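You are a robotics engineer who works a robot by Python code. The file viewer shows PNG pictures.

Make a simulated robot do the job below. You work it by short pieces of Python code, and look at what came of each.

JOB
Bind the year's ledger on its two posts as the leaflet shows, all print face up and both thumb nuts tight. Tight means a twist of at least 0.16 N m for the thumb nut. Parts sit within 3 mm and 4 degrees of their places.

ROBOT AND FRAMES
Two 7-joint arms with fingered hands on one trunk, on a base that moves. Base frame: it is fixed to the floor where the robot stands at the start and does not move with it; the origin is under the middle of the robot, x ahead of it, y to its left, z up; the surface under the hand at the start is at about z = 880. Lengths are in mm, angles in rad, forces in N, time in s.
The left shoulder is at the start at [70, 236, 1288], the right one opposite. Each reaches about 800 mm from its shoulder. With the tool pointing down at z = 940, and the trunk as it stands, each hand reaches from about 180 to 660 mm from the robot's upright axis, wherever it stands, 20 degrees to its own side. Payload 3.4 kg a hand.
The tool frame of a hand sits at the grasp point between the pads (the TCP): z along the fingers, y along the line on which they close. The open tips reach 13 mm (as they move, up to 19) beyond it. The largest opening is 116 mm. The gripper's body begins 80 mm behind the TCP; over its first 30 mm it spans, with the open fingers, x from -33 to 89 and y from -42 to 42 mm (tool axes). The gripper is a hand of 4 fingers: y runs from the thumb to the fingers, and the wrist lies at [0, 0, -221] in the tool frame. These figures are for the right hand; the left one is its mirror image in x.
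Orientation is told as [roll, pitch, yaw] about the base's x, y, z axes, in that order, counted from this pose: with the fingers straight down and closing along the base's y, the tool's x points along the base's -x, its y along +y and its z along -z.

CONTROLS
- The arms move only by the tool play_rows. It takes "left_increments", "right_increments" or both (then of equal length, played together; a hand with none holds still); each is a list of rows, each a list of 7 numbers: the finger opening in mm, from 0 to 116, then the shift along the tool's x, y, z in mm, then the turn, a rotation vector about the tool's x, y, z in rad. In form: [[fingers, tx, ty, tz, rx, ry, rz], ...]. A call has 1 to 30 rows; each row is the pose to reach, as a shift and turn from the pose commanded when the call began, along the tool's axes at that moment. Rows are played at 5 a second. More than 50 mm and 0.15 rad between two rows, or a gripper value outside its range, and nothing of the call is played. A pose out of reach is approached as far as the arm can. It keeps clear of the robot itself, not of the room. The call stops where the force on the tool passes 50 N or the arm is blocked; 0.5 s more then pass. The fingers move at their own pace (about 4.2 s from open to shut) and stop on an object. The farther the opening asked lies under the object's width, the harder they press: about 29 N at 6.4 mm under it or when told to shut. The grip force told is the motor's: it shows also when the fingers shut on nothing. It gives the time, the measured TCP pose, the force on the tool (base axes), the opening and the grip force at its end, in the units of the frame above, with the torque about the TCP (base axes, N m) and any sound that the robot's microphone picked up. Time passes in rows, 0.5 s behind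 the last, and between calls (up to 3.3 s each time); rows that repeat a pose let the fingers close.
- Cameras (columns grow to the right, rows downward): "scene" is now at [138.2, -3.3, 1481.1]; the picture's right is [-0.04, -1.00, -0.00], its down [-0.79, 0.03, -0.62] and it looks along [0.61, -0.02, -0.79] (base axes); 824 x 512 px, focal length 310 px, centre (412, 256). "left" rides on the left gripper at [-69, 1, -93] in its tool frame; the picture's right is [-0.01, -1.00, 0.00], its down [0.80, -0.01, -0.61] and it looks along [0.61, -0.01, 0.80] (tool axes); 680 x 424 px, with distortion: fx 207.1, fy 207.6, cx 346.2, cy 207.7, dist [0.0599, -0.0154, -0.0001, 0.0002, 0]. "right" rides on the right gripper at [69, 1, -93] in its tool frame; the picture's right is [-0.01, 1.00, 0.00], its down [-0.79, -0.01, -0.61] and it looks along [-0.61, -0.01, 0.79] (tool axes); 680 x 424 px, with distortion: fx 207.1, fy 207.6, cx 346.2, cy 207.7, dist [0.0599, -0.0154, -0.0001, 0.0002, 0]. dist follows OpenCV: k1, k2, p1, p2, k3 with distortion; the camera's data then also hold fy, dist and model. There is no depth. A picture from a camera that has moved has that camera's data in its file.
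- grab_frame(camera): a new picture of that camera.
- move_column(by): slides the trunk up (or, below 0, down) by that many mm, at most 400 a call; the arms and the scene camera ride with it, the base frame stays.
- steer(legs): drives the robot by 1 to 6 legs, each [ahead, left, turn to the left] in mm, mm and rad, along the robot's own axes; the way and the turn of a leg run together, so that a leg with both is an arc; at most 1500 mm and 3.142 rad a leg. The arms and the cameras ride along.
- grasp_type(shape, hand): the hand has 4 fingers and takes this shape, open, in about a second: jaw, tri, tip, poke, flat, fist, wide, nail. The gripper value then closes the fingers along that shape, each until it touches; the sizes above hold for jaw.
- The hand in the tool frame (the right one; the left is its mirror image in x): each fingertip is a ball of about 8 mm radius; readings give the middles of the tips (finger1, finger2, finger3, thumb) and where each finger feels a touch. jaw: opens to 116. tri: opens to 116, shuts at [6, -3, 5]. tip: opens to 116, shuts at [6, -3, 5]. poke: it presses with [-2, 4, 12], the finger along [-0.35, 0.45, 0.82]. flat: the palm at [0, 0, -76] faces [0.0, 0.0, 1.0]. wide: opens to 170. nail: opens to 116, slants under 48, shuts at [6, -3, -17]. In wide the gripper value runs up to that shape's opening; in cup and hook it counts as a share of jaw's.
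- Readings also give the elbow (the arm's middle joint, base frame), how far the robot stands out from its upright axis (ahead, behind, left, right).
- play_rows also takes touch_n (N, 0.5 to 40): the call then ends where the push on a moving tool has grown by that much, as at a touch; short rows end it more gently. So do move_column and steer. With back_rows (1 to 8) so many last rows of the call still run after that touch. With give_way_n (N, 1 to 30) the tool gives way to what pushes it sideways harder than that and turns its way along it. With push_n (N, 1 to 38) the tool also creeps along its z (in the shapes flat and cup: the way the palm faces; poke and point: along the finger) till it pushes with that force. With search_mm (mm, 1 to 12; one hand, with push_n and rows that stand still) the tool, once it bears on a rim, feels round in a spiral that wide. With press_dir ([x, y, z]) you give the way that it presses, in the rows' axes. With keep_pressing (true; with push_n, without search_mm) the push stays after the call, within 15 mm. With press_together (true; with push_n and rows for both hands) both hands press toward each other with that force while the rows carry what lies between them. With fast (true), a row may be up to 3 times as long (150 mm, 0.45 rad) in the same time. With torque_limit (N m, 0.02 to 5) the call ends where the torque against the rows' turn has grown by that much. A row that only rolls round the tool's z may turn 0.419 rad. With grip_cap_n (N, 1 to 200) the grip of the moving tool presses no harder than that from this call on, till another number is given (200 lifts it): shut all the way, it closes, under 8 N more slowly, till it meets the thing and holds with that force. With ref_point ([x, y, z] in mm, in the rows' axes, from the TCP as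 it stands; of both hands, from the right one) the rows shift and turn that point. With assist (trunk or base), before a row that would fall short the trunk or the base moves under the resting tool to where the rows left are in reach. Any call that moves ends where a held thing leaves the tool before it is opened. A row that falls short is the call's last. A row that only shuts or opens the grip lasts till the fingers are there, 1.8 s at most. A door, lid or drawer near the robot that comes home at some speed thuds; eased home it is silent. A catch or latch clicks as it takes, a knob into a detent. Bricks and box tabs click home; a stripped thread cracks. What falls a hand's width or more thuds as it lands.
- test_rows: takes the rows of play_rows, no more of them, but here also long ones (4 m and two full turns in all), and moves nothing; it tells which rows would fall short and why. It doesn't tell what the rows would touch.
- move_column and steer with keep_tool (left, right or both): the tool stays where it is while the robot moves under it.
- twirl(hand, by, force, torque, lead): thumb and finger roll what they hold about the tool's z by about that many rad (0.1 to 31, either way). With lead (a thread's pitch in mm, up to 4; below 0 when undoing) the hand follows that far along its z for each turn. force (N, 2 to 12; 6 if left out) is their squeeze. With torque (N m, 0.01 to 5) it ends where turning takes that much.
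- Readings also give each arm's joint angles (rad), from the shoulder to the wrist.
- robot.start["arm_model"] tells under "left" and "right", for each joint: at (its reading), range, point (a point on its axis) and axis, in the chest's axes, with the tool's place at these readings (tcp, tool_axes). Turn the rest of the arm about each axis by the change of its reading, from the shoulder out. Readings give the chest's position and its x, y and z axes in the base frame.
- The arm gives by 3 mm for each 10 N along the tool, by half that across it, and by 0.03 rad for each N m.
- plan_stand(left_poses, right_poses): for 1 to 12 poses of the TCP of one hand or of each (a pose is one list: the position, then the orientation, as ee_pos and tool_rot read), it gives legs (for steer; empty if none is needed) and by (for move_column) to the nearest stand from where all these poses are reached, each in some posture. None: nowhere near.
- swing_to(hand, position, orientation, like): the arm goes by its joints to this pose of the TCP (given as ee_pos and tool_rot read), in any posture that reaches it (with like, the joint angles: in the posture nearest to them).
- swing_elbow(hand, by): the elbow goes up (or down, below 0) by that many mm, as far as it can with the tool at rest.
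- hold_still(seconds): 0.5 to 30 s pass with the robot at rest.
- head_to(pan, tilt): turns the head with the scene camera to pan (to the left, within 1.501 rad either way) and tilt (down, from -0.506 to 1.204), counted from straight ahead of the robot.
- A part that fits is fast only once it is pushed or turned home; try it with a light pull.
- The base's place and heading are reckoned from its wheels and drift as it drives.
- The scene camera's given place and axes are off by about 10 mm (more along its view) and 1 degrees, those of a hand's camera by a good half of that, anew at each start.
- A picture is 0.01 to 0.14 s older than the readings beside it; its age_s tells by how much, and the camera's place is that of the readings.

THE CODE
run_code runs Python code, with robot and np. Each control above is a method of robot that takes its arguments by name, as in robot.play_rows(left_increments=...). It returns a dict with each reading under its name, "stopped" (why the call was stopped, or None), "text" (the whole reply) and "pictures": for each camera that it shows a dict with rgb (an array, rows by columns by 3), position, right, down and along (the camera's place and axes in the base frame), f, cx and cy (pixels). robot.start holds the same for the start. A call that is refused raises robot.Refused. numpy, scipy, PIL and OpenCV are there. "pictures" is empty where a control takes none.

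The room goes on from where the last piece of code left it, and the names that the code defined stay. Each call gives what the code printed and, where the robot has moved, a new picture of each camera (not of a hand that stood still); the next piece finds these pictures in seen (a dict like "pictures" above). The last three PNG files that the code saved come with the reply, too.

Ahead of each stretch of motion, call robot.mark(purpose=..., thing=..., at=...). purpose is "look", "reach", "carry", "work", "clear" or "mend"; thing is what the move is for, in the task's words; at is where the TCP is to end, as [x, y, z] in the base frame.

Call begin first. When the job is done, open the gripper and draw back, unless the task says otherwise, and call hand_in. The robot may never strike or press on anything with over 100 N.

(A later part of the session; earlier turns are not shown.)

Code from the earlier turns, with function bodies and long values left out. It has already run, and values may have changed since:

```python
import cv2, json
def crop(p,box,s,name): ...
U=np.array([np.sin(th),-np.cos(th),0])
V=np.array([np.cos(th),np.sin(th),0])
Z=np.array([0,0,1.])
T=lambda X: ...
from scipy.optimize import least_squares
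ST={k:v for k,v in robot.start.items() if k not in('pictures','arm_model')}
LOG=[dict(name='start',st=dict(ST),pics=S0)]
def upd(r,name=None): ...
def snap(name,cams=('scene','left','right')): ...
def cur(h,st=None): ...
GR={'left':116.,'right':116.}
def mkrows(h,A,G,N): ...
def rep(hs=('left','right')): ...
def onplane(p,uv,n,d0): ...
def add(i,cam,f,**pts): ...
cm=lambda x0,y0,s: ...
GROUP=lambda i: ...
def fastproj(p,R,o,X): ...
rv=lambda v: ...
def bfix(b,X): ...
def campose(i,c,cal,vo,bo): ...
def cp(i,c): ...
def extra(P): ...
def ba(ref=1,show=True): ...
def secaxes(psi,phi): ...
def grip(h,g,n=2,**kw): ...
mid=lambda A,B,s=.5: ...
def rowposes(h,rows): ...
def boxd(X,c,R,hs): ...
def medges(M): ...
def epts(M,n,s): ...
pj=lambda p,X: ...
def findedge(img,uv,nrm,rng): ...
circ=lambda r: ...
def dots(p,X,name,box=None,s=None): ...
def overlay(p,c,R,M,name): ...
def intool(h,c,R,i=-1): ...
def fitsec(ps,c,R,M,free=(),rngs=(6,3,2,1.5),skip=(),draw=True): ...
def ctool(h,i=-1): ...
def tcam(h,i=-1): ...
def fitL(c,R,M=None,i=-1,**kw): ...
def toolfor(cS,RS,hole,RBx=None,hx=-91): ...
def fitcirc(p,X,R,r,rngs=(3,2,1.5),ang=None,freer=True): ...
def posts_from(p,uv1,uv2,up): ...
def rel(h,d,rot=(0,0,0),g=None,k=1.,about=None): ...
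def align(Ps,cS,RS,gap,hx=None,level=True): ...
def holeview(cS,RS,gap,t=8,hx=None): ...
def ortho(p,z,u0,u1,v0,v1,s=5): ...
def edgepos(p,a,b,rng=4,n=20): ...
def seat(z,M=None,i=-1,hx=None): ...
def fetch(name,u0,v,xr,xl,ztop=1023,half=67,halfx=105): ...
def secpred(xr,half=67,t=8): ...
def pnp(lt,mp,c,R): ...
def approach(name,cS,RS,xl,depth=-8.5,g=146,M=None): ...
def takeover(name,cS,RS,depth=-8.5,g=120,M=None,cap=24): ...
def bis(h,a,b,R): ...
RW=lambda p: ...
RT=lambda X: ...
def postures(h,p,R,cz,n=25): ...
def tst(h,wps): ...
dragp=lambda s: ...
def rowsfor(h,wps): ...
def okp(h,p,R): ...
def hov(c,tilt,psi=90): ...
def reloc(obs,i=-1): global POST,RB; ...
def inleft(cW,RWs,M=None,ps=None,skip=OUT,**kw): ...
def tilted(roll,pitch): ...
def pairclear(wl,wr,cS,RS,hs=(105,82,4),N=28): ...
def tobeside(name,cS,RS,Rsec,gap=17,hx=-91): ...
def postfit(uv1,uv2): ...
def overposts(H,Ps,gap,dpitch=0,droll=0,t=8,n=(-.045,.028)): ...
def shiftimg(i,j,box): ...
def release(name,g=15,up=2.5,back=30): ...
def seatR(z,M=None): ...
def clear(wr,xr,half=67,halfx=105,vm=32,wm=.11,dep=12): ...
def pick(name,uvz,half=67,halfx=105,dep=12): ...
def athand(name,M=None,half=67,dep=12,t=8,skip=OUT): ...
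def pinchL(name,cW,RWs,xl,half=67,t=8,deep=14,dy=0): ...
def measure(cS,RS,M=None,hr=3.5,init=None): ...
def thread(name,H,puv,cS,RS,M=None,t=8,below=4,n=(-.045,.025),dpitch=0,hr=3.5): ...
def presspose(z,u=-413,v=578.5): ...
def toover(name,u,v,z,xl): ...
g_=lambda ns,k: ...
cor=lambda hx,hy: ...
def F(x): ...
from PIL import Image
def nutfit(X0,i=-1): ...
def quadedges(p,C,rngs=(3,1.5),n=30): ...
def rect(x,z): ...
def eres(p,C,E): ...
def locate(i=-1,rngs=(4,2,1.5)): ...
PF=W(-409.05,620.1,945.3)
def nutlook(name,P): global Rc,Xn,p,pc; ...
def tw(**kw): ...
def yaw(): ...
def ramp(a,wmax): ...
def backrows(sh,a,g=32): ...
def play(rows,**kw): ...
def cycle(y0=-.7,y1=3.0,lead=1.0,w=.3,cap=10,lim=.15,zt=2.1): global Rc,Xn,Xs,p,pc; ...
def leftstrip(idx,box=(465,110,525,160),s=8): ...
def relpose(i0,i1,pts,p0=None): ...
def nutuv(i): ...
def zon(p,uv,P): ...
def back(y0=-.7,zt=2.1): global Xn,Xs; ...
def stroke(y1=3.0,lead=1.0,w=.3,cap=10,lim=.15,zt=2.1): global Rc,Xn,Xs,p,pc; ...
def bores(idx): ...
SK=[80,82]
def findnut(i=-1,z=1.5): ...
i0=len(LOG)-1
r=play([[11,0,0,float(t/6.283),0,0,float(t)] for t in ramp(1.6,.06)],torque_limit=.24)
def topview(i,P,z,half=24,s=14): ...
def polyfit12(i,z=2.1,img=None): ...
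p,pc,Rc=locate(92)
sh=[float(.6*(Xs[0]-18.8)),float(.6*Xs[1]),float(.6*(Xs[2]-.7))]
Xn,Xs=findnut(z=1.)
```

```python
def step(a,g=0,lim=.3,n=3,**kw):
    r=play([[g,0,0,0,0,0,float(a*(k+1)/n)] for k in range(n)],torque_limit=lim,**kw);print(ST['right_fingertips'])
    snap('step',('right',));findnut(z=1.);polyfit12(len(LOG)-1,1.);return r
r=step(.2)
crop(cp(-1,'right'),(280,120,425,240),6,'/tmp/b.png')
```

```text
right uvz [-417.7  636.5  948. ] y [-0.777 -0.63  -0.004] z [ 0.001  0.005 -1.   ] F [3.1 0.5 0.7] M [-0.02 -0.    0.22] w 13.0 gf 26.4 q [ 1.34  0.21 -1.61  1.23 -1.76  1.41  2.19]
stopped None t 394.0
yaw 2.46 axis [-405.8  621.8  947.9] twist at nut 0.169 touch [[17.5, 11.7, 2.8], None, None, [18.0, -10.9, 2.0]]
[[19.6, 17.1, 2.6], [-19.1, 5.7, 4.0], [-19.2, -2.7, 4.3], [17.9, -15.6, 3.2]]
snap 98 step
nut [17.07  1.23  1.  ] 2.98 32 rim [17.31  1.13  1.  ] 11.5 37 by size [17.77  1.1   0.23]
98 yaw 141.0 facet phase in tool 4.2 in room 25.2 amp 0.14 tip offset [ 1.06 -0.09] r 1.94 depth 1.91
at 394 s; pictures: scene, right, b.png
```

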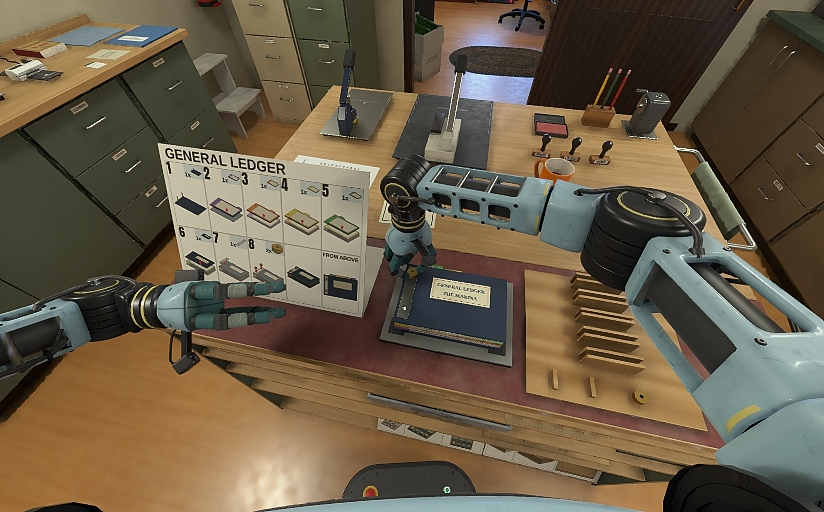

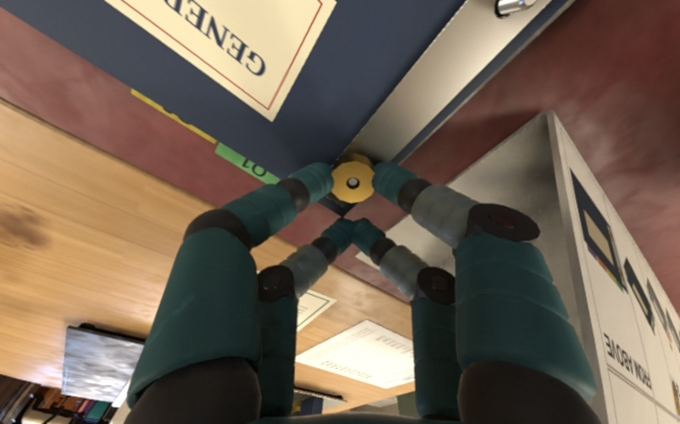

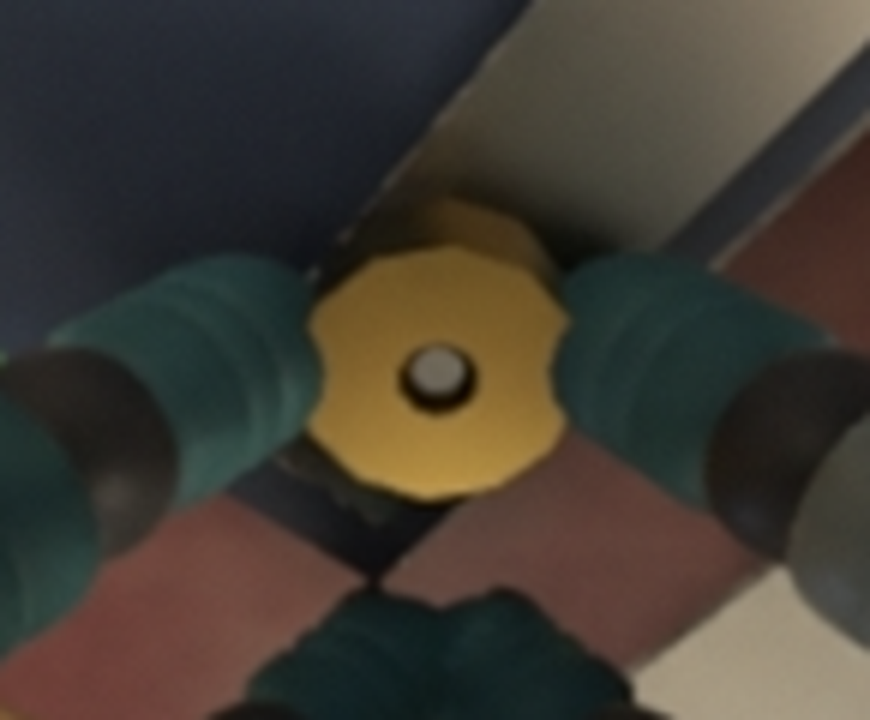

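```python
def twist(n=2,sec=.5):
    out=[]
    for k in range(n):
        r=upd(robot.hold_still(seconds=sec));p_,R_=cur('right');F=np.array(r.get('right_mean force',r['right_ft_force']));M=np.array(r['right_wrist_torque'])
        out.append((M-np.cross(R_@[.018,0.001,.005],F))[2]);print('F tool',(R_.T@F).round(2),'M',M,'twist',round(out[-1],3),'gf',r['right_grip_force'],'w',r['right_width'],r['time'],[k for k in r if 'mean' in k])
    return np.mean(out)
print(twist(2))
snap('held',('right',));polyfit12(len(LOG)-1,1.)
ims=[np.array(Image.fromarray(LOG[i]['pics']['right']['rgb']).crop((215,150,495,300)).resize((840,450),Image.LANCZOS)) for i in (90,92,94,95,97,-1)]
ims=[(255*(a/255.)**.7).astype(np.uint8) for a in ims]
Image.fromarray(np.hstack([np.vstack(ims[:3]),np.vstack(ims[3:])])).save('/tmp/a.png')
```

```text
F tool [ 4.11 -2.15  0.14] M [0.03 0.03 0.1 ] twist 0.057 gf 28.9 w 13.7 394.5 ['left_mean force', 'right_mean force']
F tool [ 6.2  -2.2  -0.06] M [ 0.03 -0.01  0.02] twist -0.026 gf 28.8 w 13.7 395.0 ['left_mean force', 'right_mean force']
0.01577331559483708
snap 99 held
99 yaw 141.5 facet phase in tool 2.5 in room 24.1 amp 0.16 tip offset [ 1.   -0.06] r 1.95 depth 1.75
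at 395 s; pictures: scene, a.png
```

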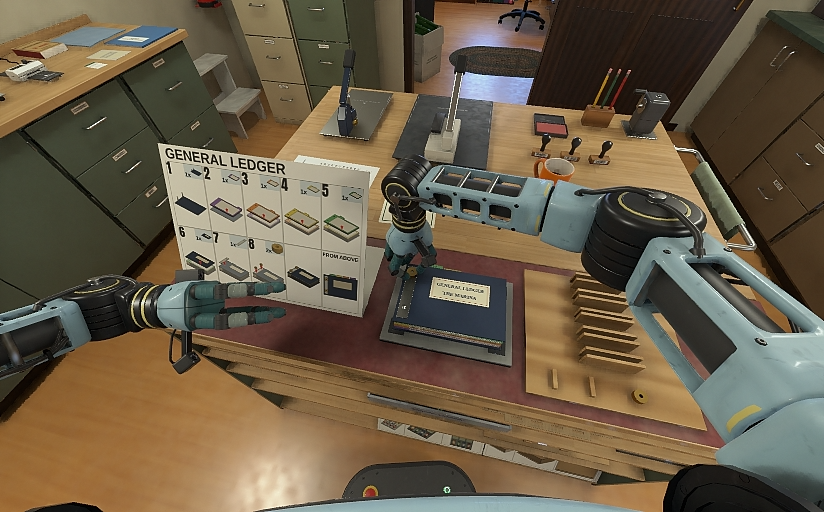

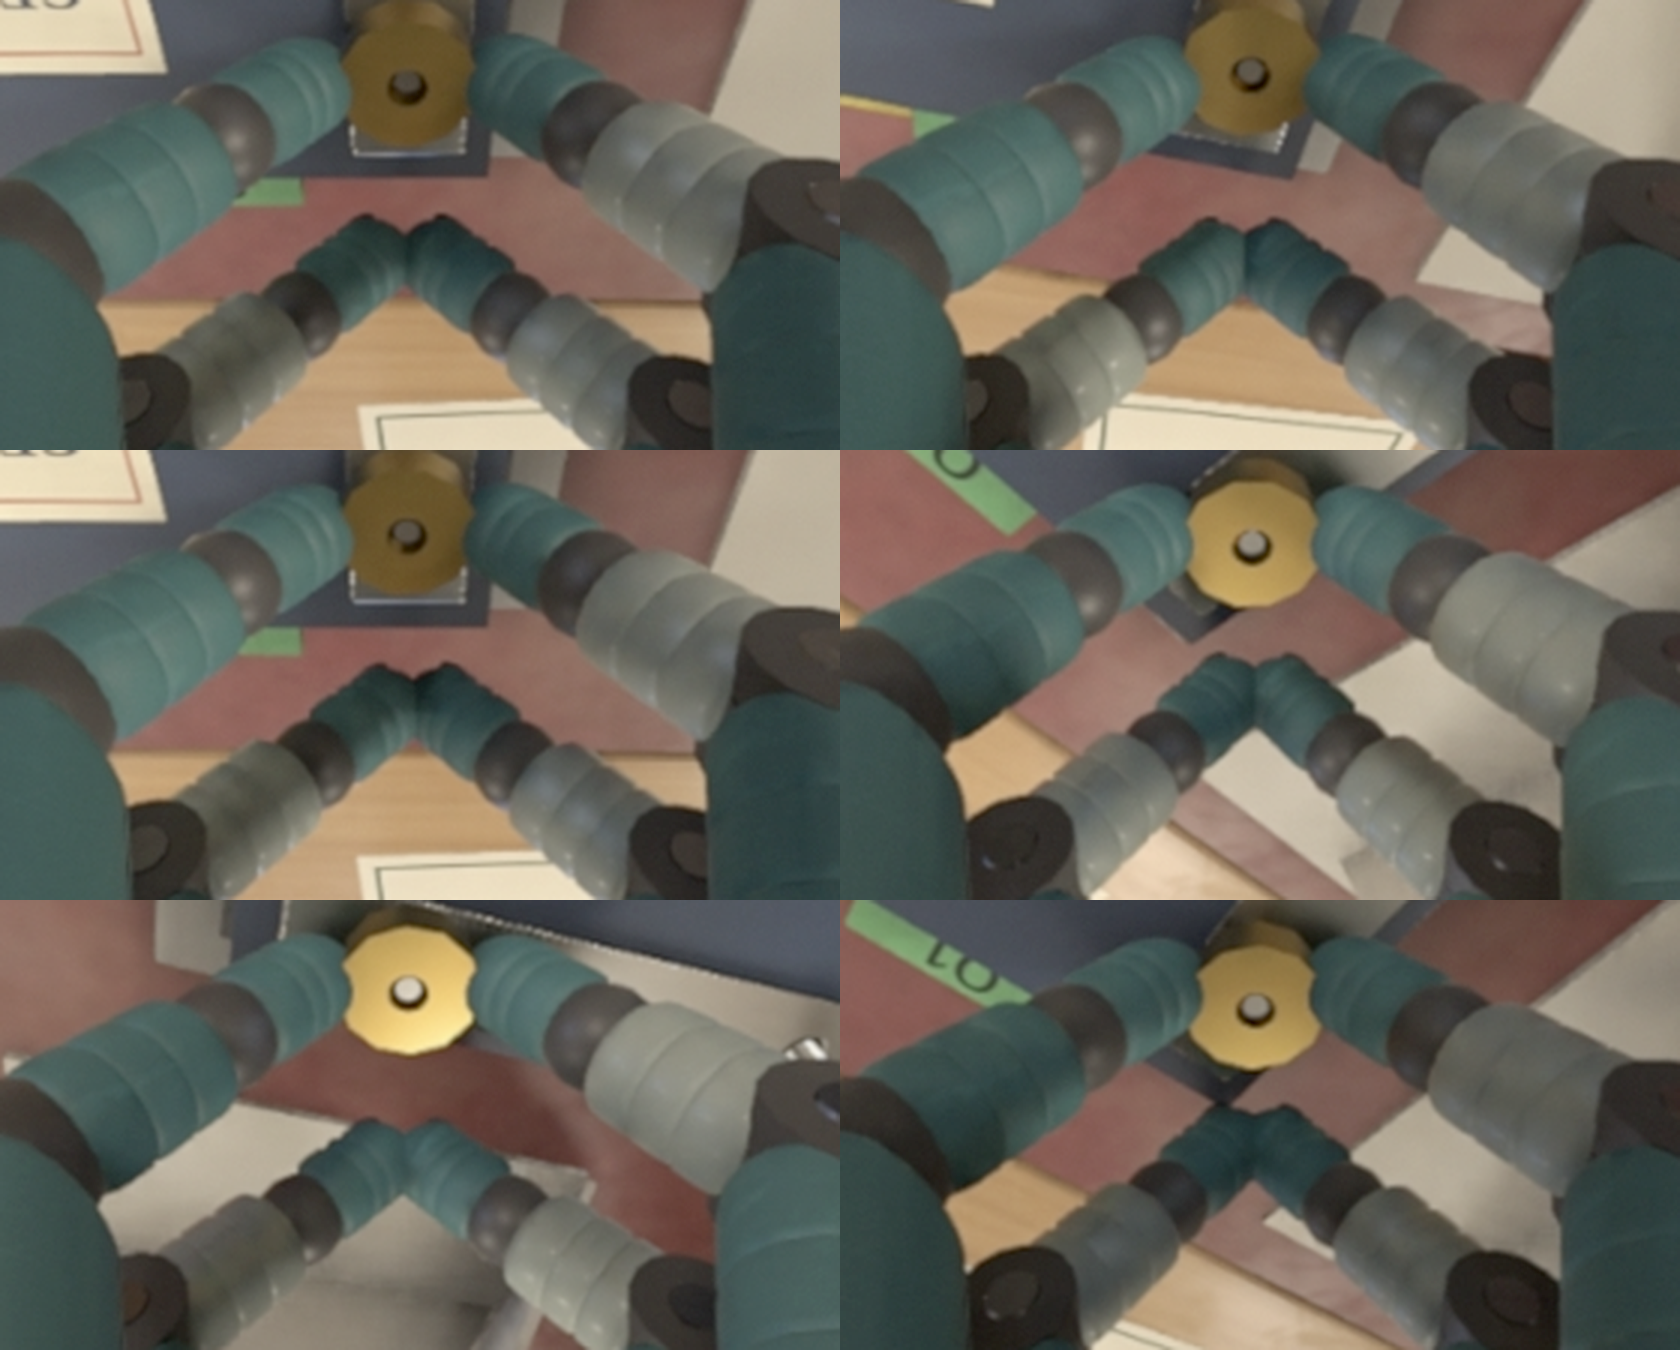

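```python
rows=[[0,float(-1.3*min(1,(k+1)/2)),float(.6*min(1,(k+1)/2)),0,0,0,.1*(k+1)] for k in range(7)]
r=play(rows,torque_limit=.25);print(ST['right_fingertips'])
snap('tight?');findnut(z=1.);polyfit12(len(LOG)-1,1.)
crop(cp(-1,'right'),(280,120,425,240),6,'/tmp/b.png')
```

```text
right uvz [-415.7  636.9  947.5] y [-0.924 -0.381 -0.003] z [ 0.004 -0.003 -1.   ] F [ 1.1 -0.   1.3] M [-0.   -0.02  0.1 ] w 13.7 gf 29.0 q [ 1.33  0.22 -1.6   1.23 -1.77  1.42  2.46]
stopped stopped in row 4 (right hand): the torque grew by the amount asked; the commanded pose is now the measured one t 396.3
yaw 2.75 axis [-408.4  619.4  947.6] twist at nut 0.08 touch [[19.1, 12.0, 3.3], None, None, [19.3, -9.8, 3.0]]
[[19.6, 17.1, 2.6], [-19.1, 5.7, 4.0], [-19.2, -2.7, 4.3], [19.0, -15.3, 2.5]]
snap 100 tight?
nut [16.09  0.8   1.  ] 2.86 33 rim [16.19  1.21  1.  ] 11.49 32 by size [16.6   1.19  0.33]
100 yaw 157.5 facet phase in tool 17.7 in room 25.2 amp 0.11 tip offset [1.   0.35] r 1.96 depth 1.77
at 396 s; pictures: scene, right, b.png
```

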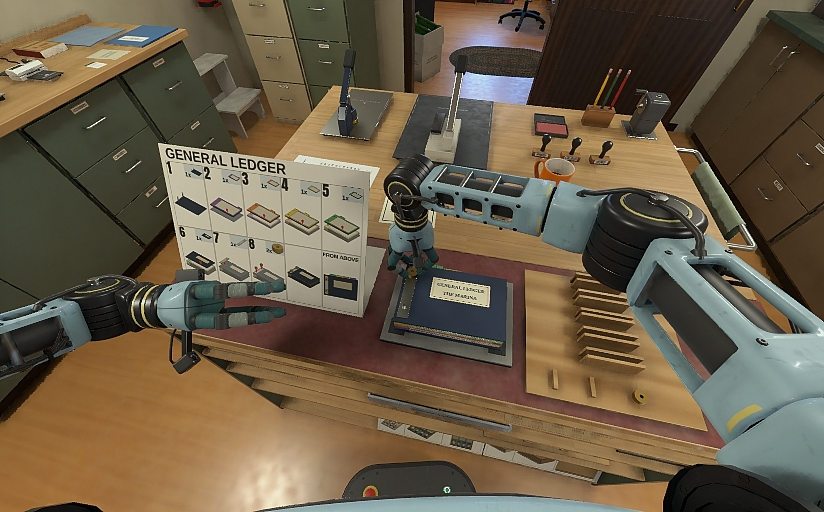

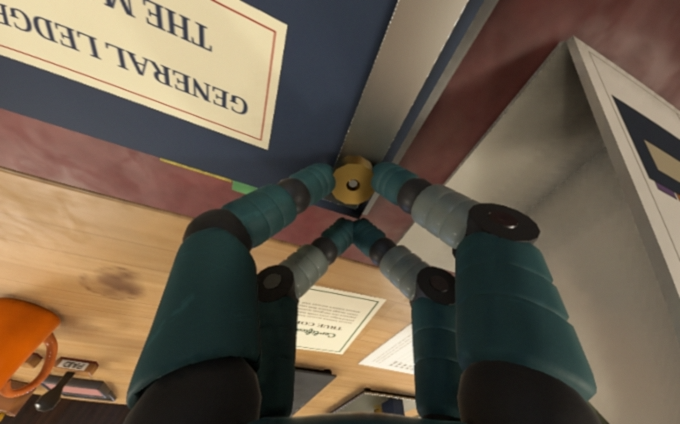

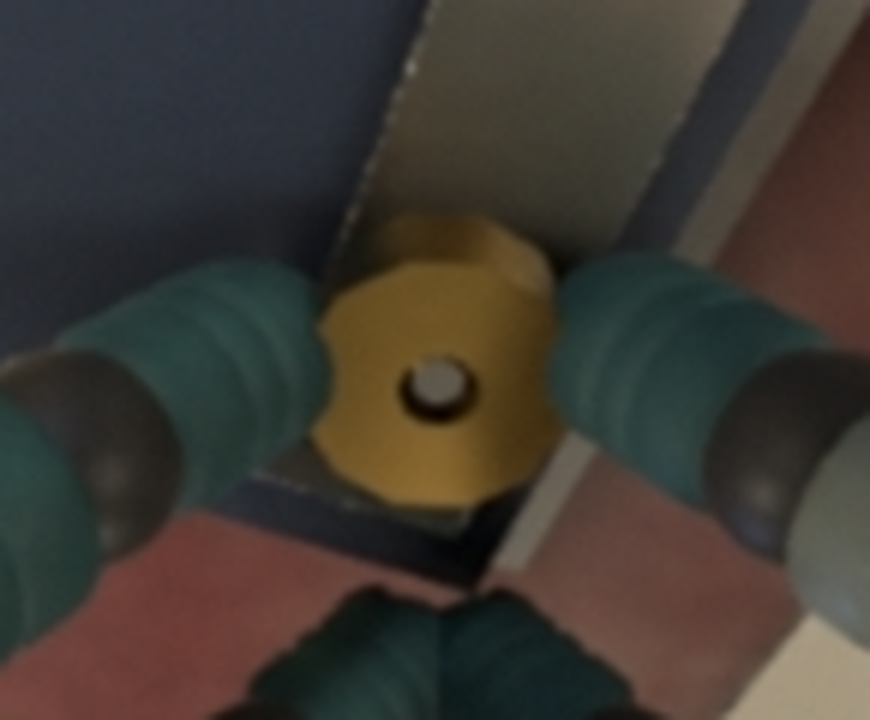

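```python
r=upd(robot.play_rows(right_increments=[[0,0,0,0,0,0,a] for a in (.08,.21,.35,.49)],ref_point=[17,1.2,0],torque_limit=.33));rep(['right']);print(yaw())
p_,R_=cur('right');print(R_.T@np.array(r['right_ft_force']),(np.array(r['right_wrist_torque'])-np.cross(R_@[.017,0.001,.005],r['right_ft_force']))[2],r['right_touch'])
print([l for l in r['text'].split('\n') if not l.startswith(('left','chest','head','stands','robot x','trunk','right','time'))])
snap('tight far');findnut(z=1.);polyfit12(len(LOG)-1,1.)
crop(cp(-1,'right'),(280,120,425,240),6,'/tmp/b.png')
```

```text
right uvz [-410.6  632.7  948.5] y [-0.995  0.096 -0.004] z [ 0.004 -0.003 -1.   ] F [ -5.8 -13.7   3.1] M [ 0.    0.02 -0.08] w 8.0 gf 0.1 q [ 1.31  0.25 -1.57  1.26 -1.79  1.44  2.96]
stopped None t 397.7
3.2372652413026097
Traceback (most recent call last):
  File "code133", line 2, in <module>
    p_,R_=cur('right');print(R_.T@np.array(r['right_ft_force']),(np.array(r['right_wrist_torque'])-np.cross(R_@[.017,0.001,.005],r['right_ft_force']))[2],r['right_touch'])
                                                                                                                                                          ~^^^^^^^^^^^^^^^
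KeyError: 'right_touch'
at 398 s; pictures: scene, right
```

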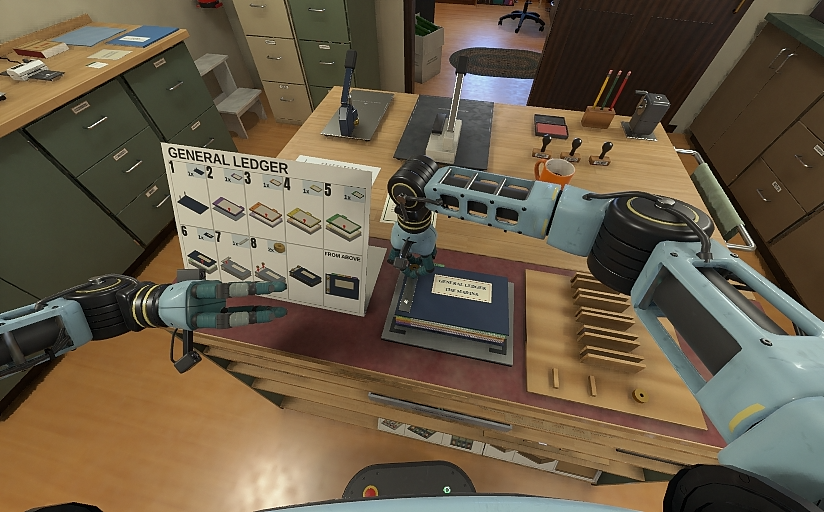

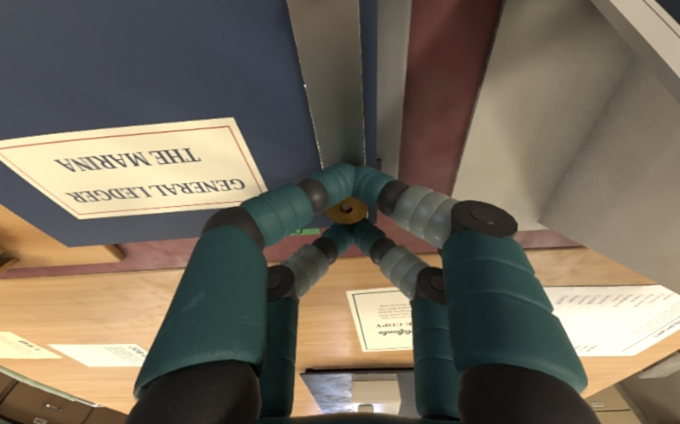

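```python
print(r['text'])
snap('slipped')
ims=[np.array(Image.fromarray(LOG[i]['pics']['scene']['rgb']).crop((365,235,535,380)).resize((850,725),Image.LANCZOS)) for i in (100,-1)];Image.fromarray(np.hstack(ims)).save('/tmp/a.png')
ims=[np.array(Image.fromarray(LOG[i]['pics']['left']['rgb']).crop((410,0,610,190)).resize((800,760),Image.LANCZOS)) for i in (100,-1)];Image.fromarray(np.hstack(ims)).save('/tmp/b.png')
crop(cp(-1,'right'),(260,120,445,280),5,'/tmp/c.png')
```

```text
time: 397.7
left_ee_pos: [552.9, 448.7, 1101.0]
left_tool_rot: [1.571, 0.615, -3.134]
left_ft_force: [-0.3, -0.1, 0.4]
left_wrist_torque: [0.0, -0.01, -0.04]
left_width: 23.7
left_grip_force: 0.0
left_shape: jaw
left_fingertips: [[-18.8, 19.3, 4.6], [18.6, 20.3, 5.2], [19.2, -19.7, 5.3], [-18.1, -19.8, 4.4]]
left_joint angles: [0.988, 1.487, -1.576, 1.939, -0.002, 1.115, 0.367]
left_elbow: [313.4, 774.4, 1260.6]
right_ee_pos: [714.9, 240.4, 948.5]
right_tool_rot: [-0.004, 0.003, -0.347]
right_ft_force: [-11.8, 9.0, 3.1]
right_wrist_torque: [0.02, -0.01, -0.08]
right_width: 8.0
right_grip_force: 0.1
right_shape: tip
right_fingertips: [[18.8, 5.3, -1.8], [-19.6, 6.3, 4.3], [-19.2, -2.7, 4.3], [20.2, -4.7, -1.1]]
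right_joint angles: [1.307, 0.246, -1.571, 1.262, -1.791, 1.435, 2.955]
right_elbow: [538.6, -8.9, 1217.4]
right joints allow a turn about the tool's z of: [0.0, -5.934]
trunk travel left (down, up): [-796.0, 144.0]
robot x, y, heading: [202.7, 267.9, 0.011]
stands out: [559.0, 263.0, 572.0, 334.0]
chest position: [203.7, 269.4, 1289.6]
chest axes: [[1.0, 0.0067, 0.0005], [-0.0067, 1.0, -0.0034], [-0.0005, 0.0034, 1.0]]
head pan, tilt: [-0.037, 0.906]
snap 101 slipped
at 398 s; pictures: a.png, b.png, c.png
```

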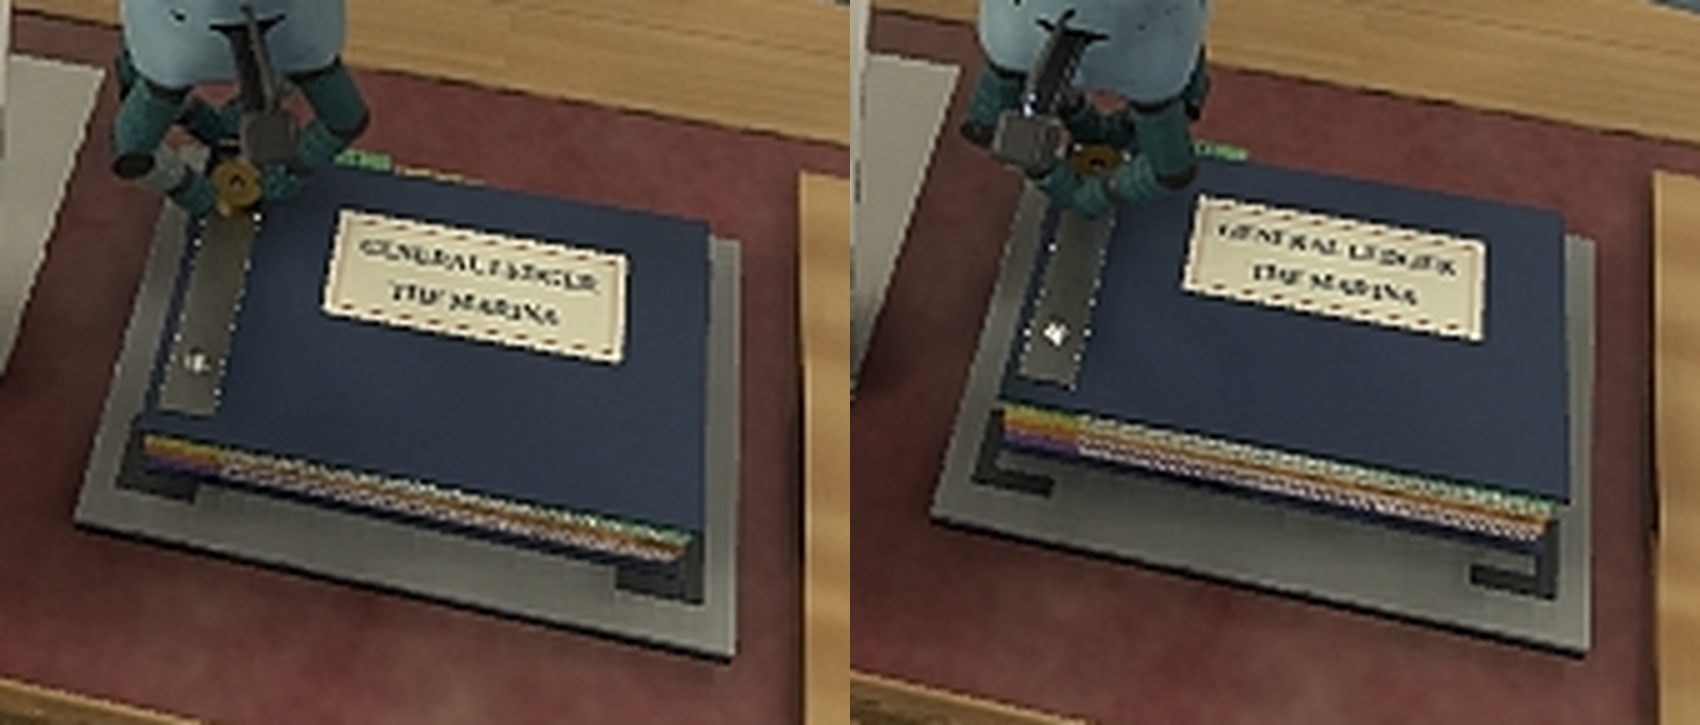

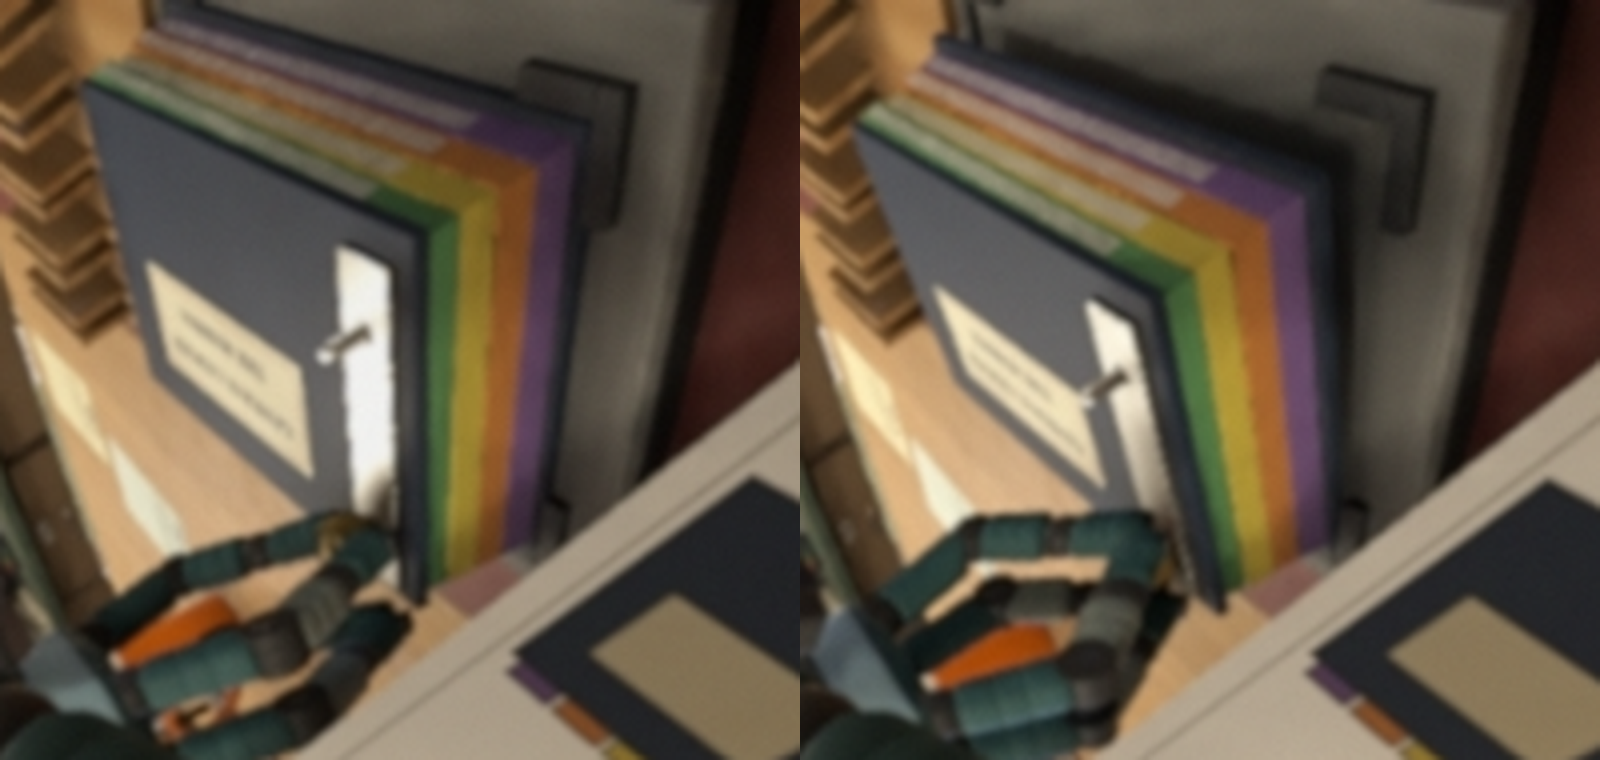

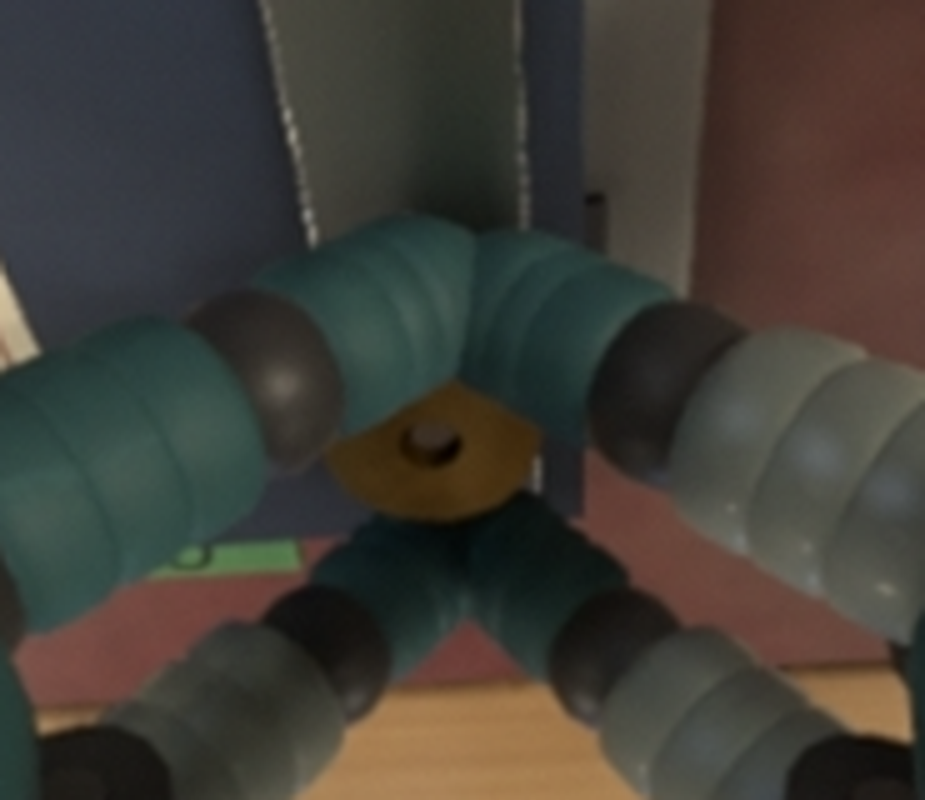

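```python
p_,R_=cur('right');robot.mark(purpose='mend',thing='ledger',at=[float(x) for x in p_+R_@[11,0,0]])
xs=16*np.cumsum([.6,1,1,1,1,1,1,1,1,1,.8,.6,.5]);xs=xs/xs[-1]*16
r=upd(robot.play_rows(right_increments=[[0,float(x),float(x/16*.8),0,0,0,0] for x in xs]));rep(['right']);print(ST['right_fingertips'],r.get('right_touch'))
print([l for l in r['text'].split('\n') if not l.startswith(('left','chest','head','stands','robot x','trunk','right','time'))])
snap('eased back')
def cmp(i0,i1=-1):
    ims=[np.array(Image.fromarray(LOG[i]['pics']['scene']['rgb']).crop((365,235,535,380)).resize((850,725),Image.LANCZOS)) for i in (i0,i1)];Image.fromarray(np.hstack(ims)).save('/tmp/a.png')
    ims=[np.array(Image.fromarray(LOG[i]['pics']['left']['rgb']).crop((410,0,610,190)).resize((800,760),Image.LANCZOS)) for i in (i0,i1)];Image.fromarray(np.hstack(ims)).save('/tmp/b.png')
cmp(92)
```

```text
right uvz [-406.3  630.4  946.1] y [-0.996  0.092 -0.006] z [ 0.007  0.012 -1.   ] F [ 4.3 18.6 -0.2] M [ 0.37 -0.09  0.28] w 3.0 gf 28.9 q [ 1.31  0.27 -1.58  1.34 -1.82  1.44  3.01]
stopped None t 400.6
[[19.4, 15.5, 3.4], [-18.7, 4.8, 3.4], [-19.3, -5.6, 5.4], [19.8, -9.4, 4.0]] [[15.9, 11.8, 4.4], None, [-16.5, -2.5, 9.3], [18.1, -6.3, 5.4]]
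[]
snap 102 eased back
at 401 s; pictures: scene, right, left, a.png, b.png
```

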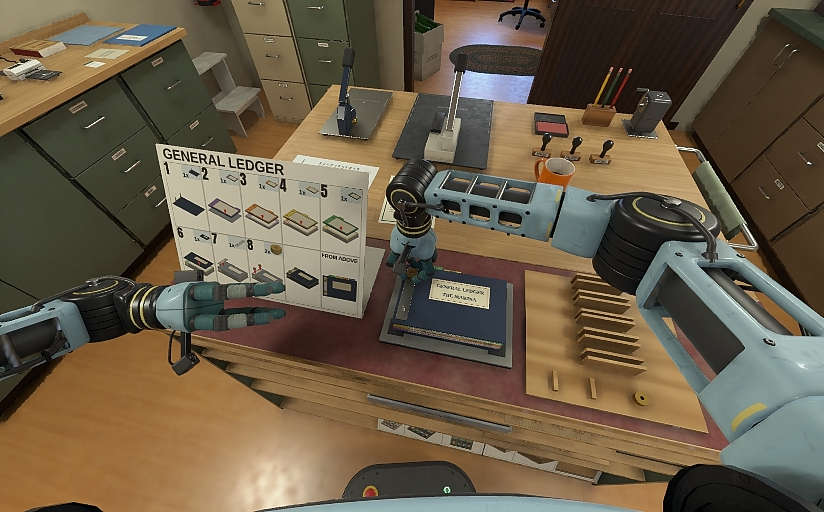

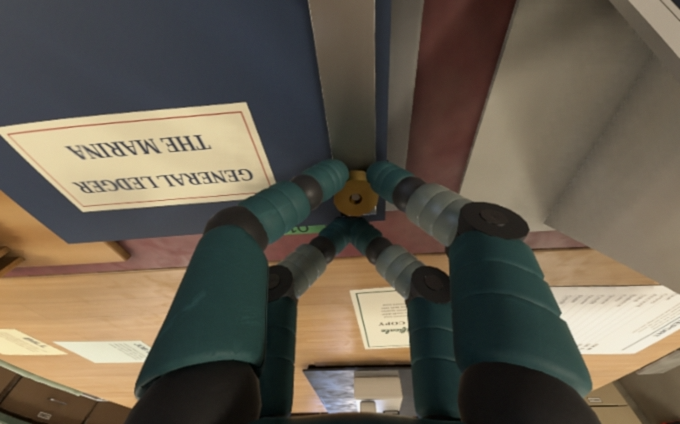

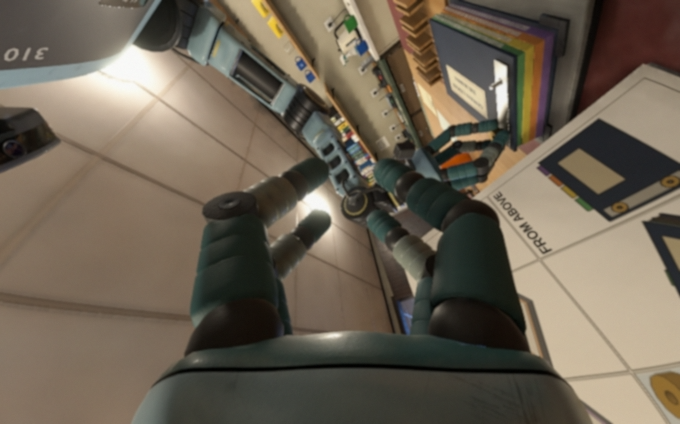

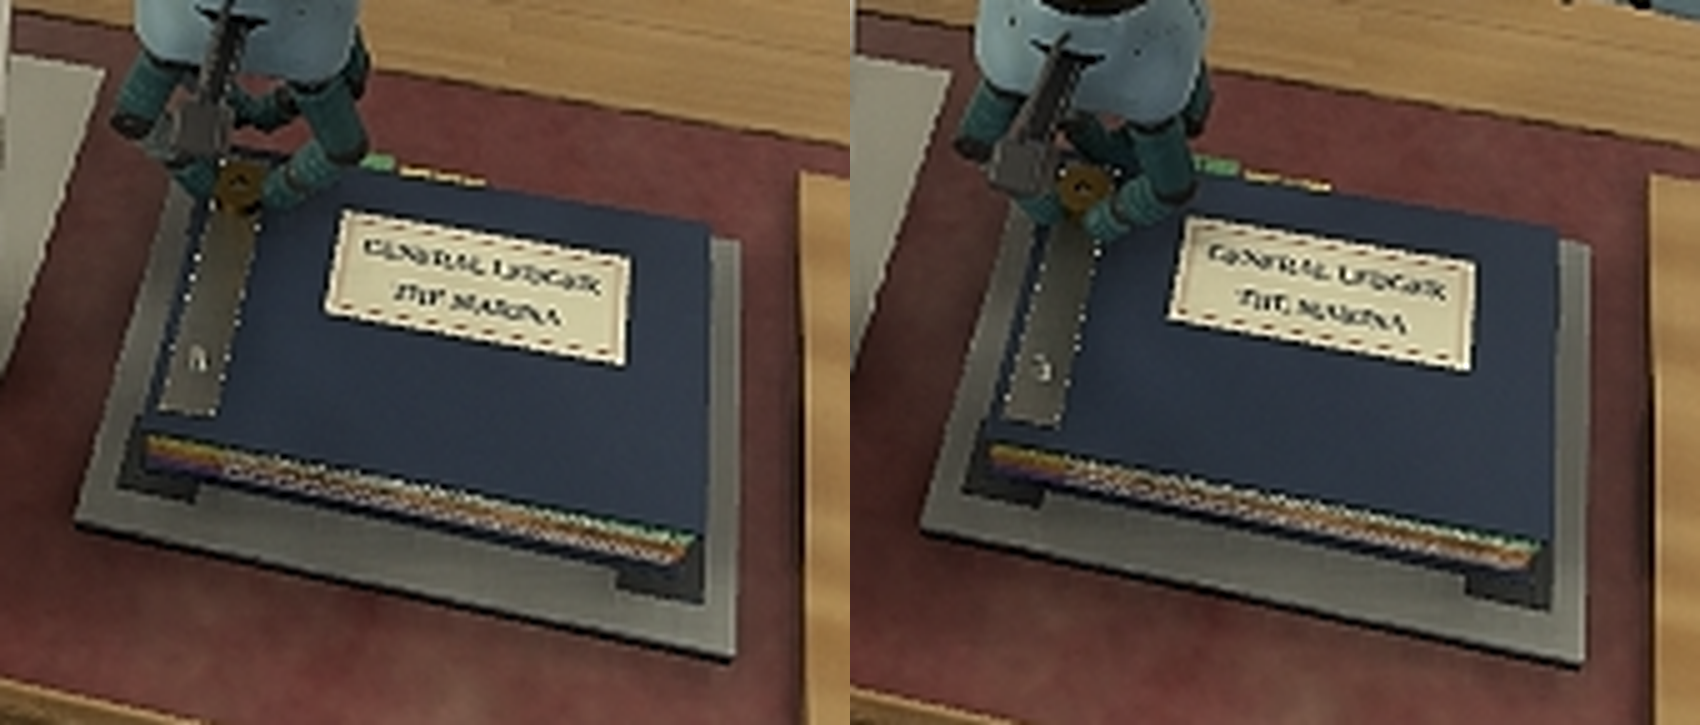

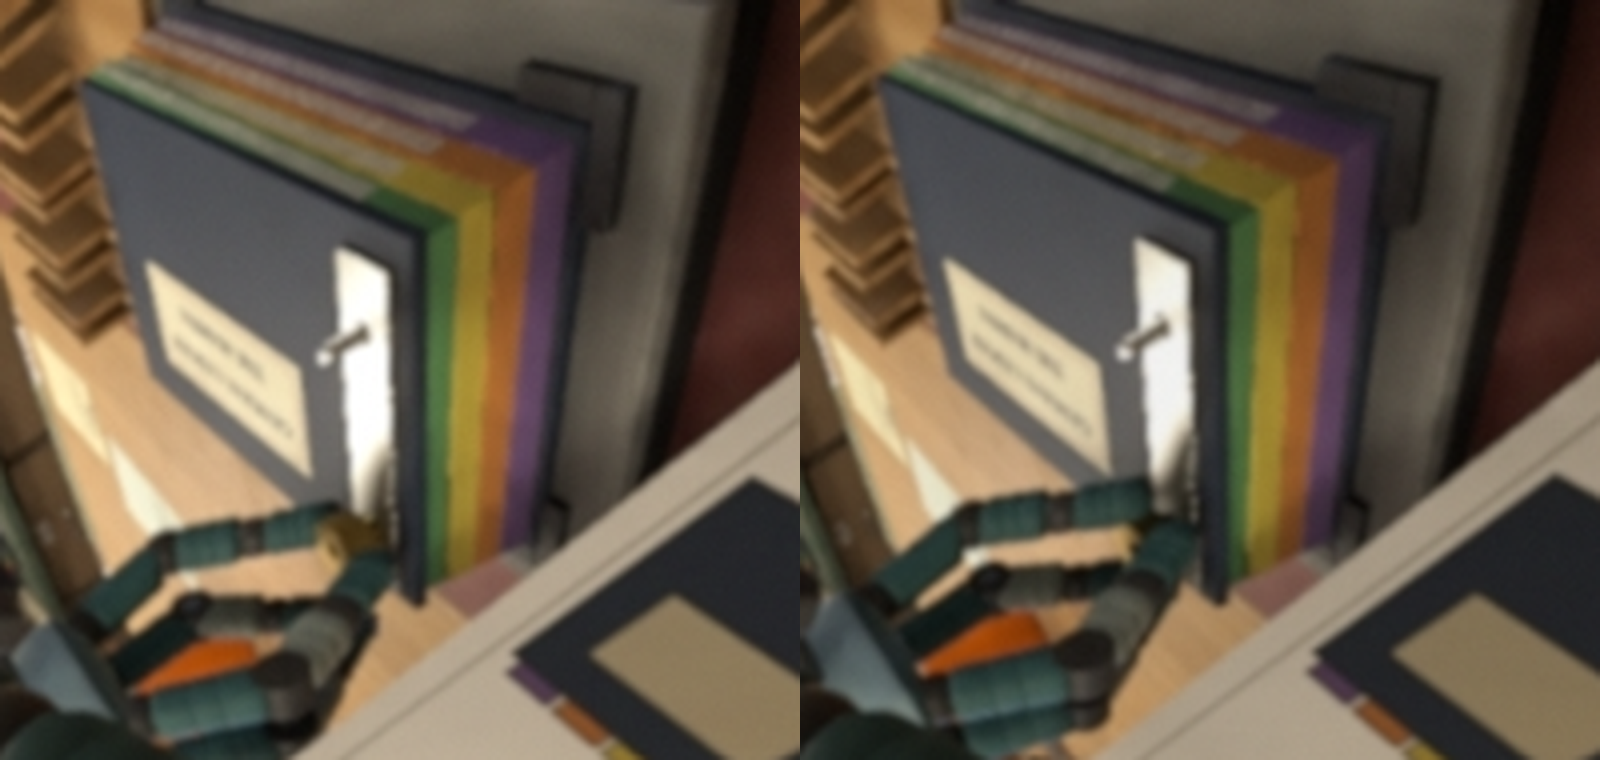

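```python
p_,R_=cur('right');robot.mark(purpose='clear',thing='thumb nut',at=[float(x) for x in p_+35*Z])
rows=[[0,-3,0,-.5,0,0,0],[0,-7,0,-1,0,0,0],[24,-9,0,-1.5,0,0,0],[32,-9.5,0,-3,0,0,0],[32,-9.5,0,-3,0,0,0],[32,-9.5,0,-10,0,0,0],[32,-9.5,0,-24,0,0,-.04],[32,-6,-3,-36,0,0,-.1]]
r=upd(robot.play_rows(right_increments=rows));GR['right']=32;rep(['right']);print(ST['right_fingertips'],r.get('right_touch'))
print([l for l in r['text'].split('\n') if not l.startswith(('left','chest','head','stands','robot x','trunk','right','time'))])
snap('clear of far nut');cmp(69);p,pc,Rc=locate();crop(p,(270,0,450,230),4.5,'/tmp/c.png')
```

```text
right uvz [-406.9  626.8  983.6] y [-1.    -0.005 -0.005] z [ 0.005 -0.003 -1.   ] F [ 0.4 -0.7  0. ] M [ 0.   -0.01  0.04] w 32.5 gf 0.1 q [ 1.36  0.28 -1.54  1.36 -1.76  1.5   2.91]
stopped None t 402.8
[[19.2, 25.2, 5.2], [-18.9, 24.1, 5.0], [-19.4, -25.1, 4.8], [18.7, -23.8, 4.3]] None
[]
snap 103 clear of far nut
corr [-0.18 -0.42  0.02] [-0.3 -0.1 -1.7] 117 119
at 403 s; pictures: scene, right, a.png, b.png, c.png
```

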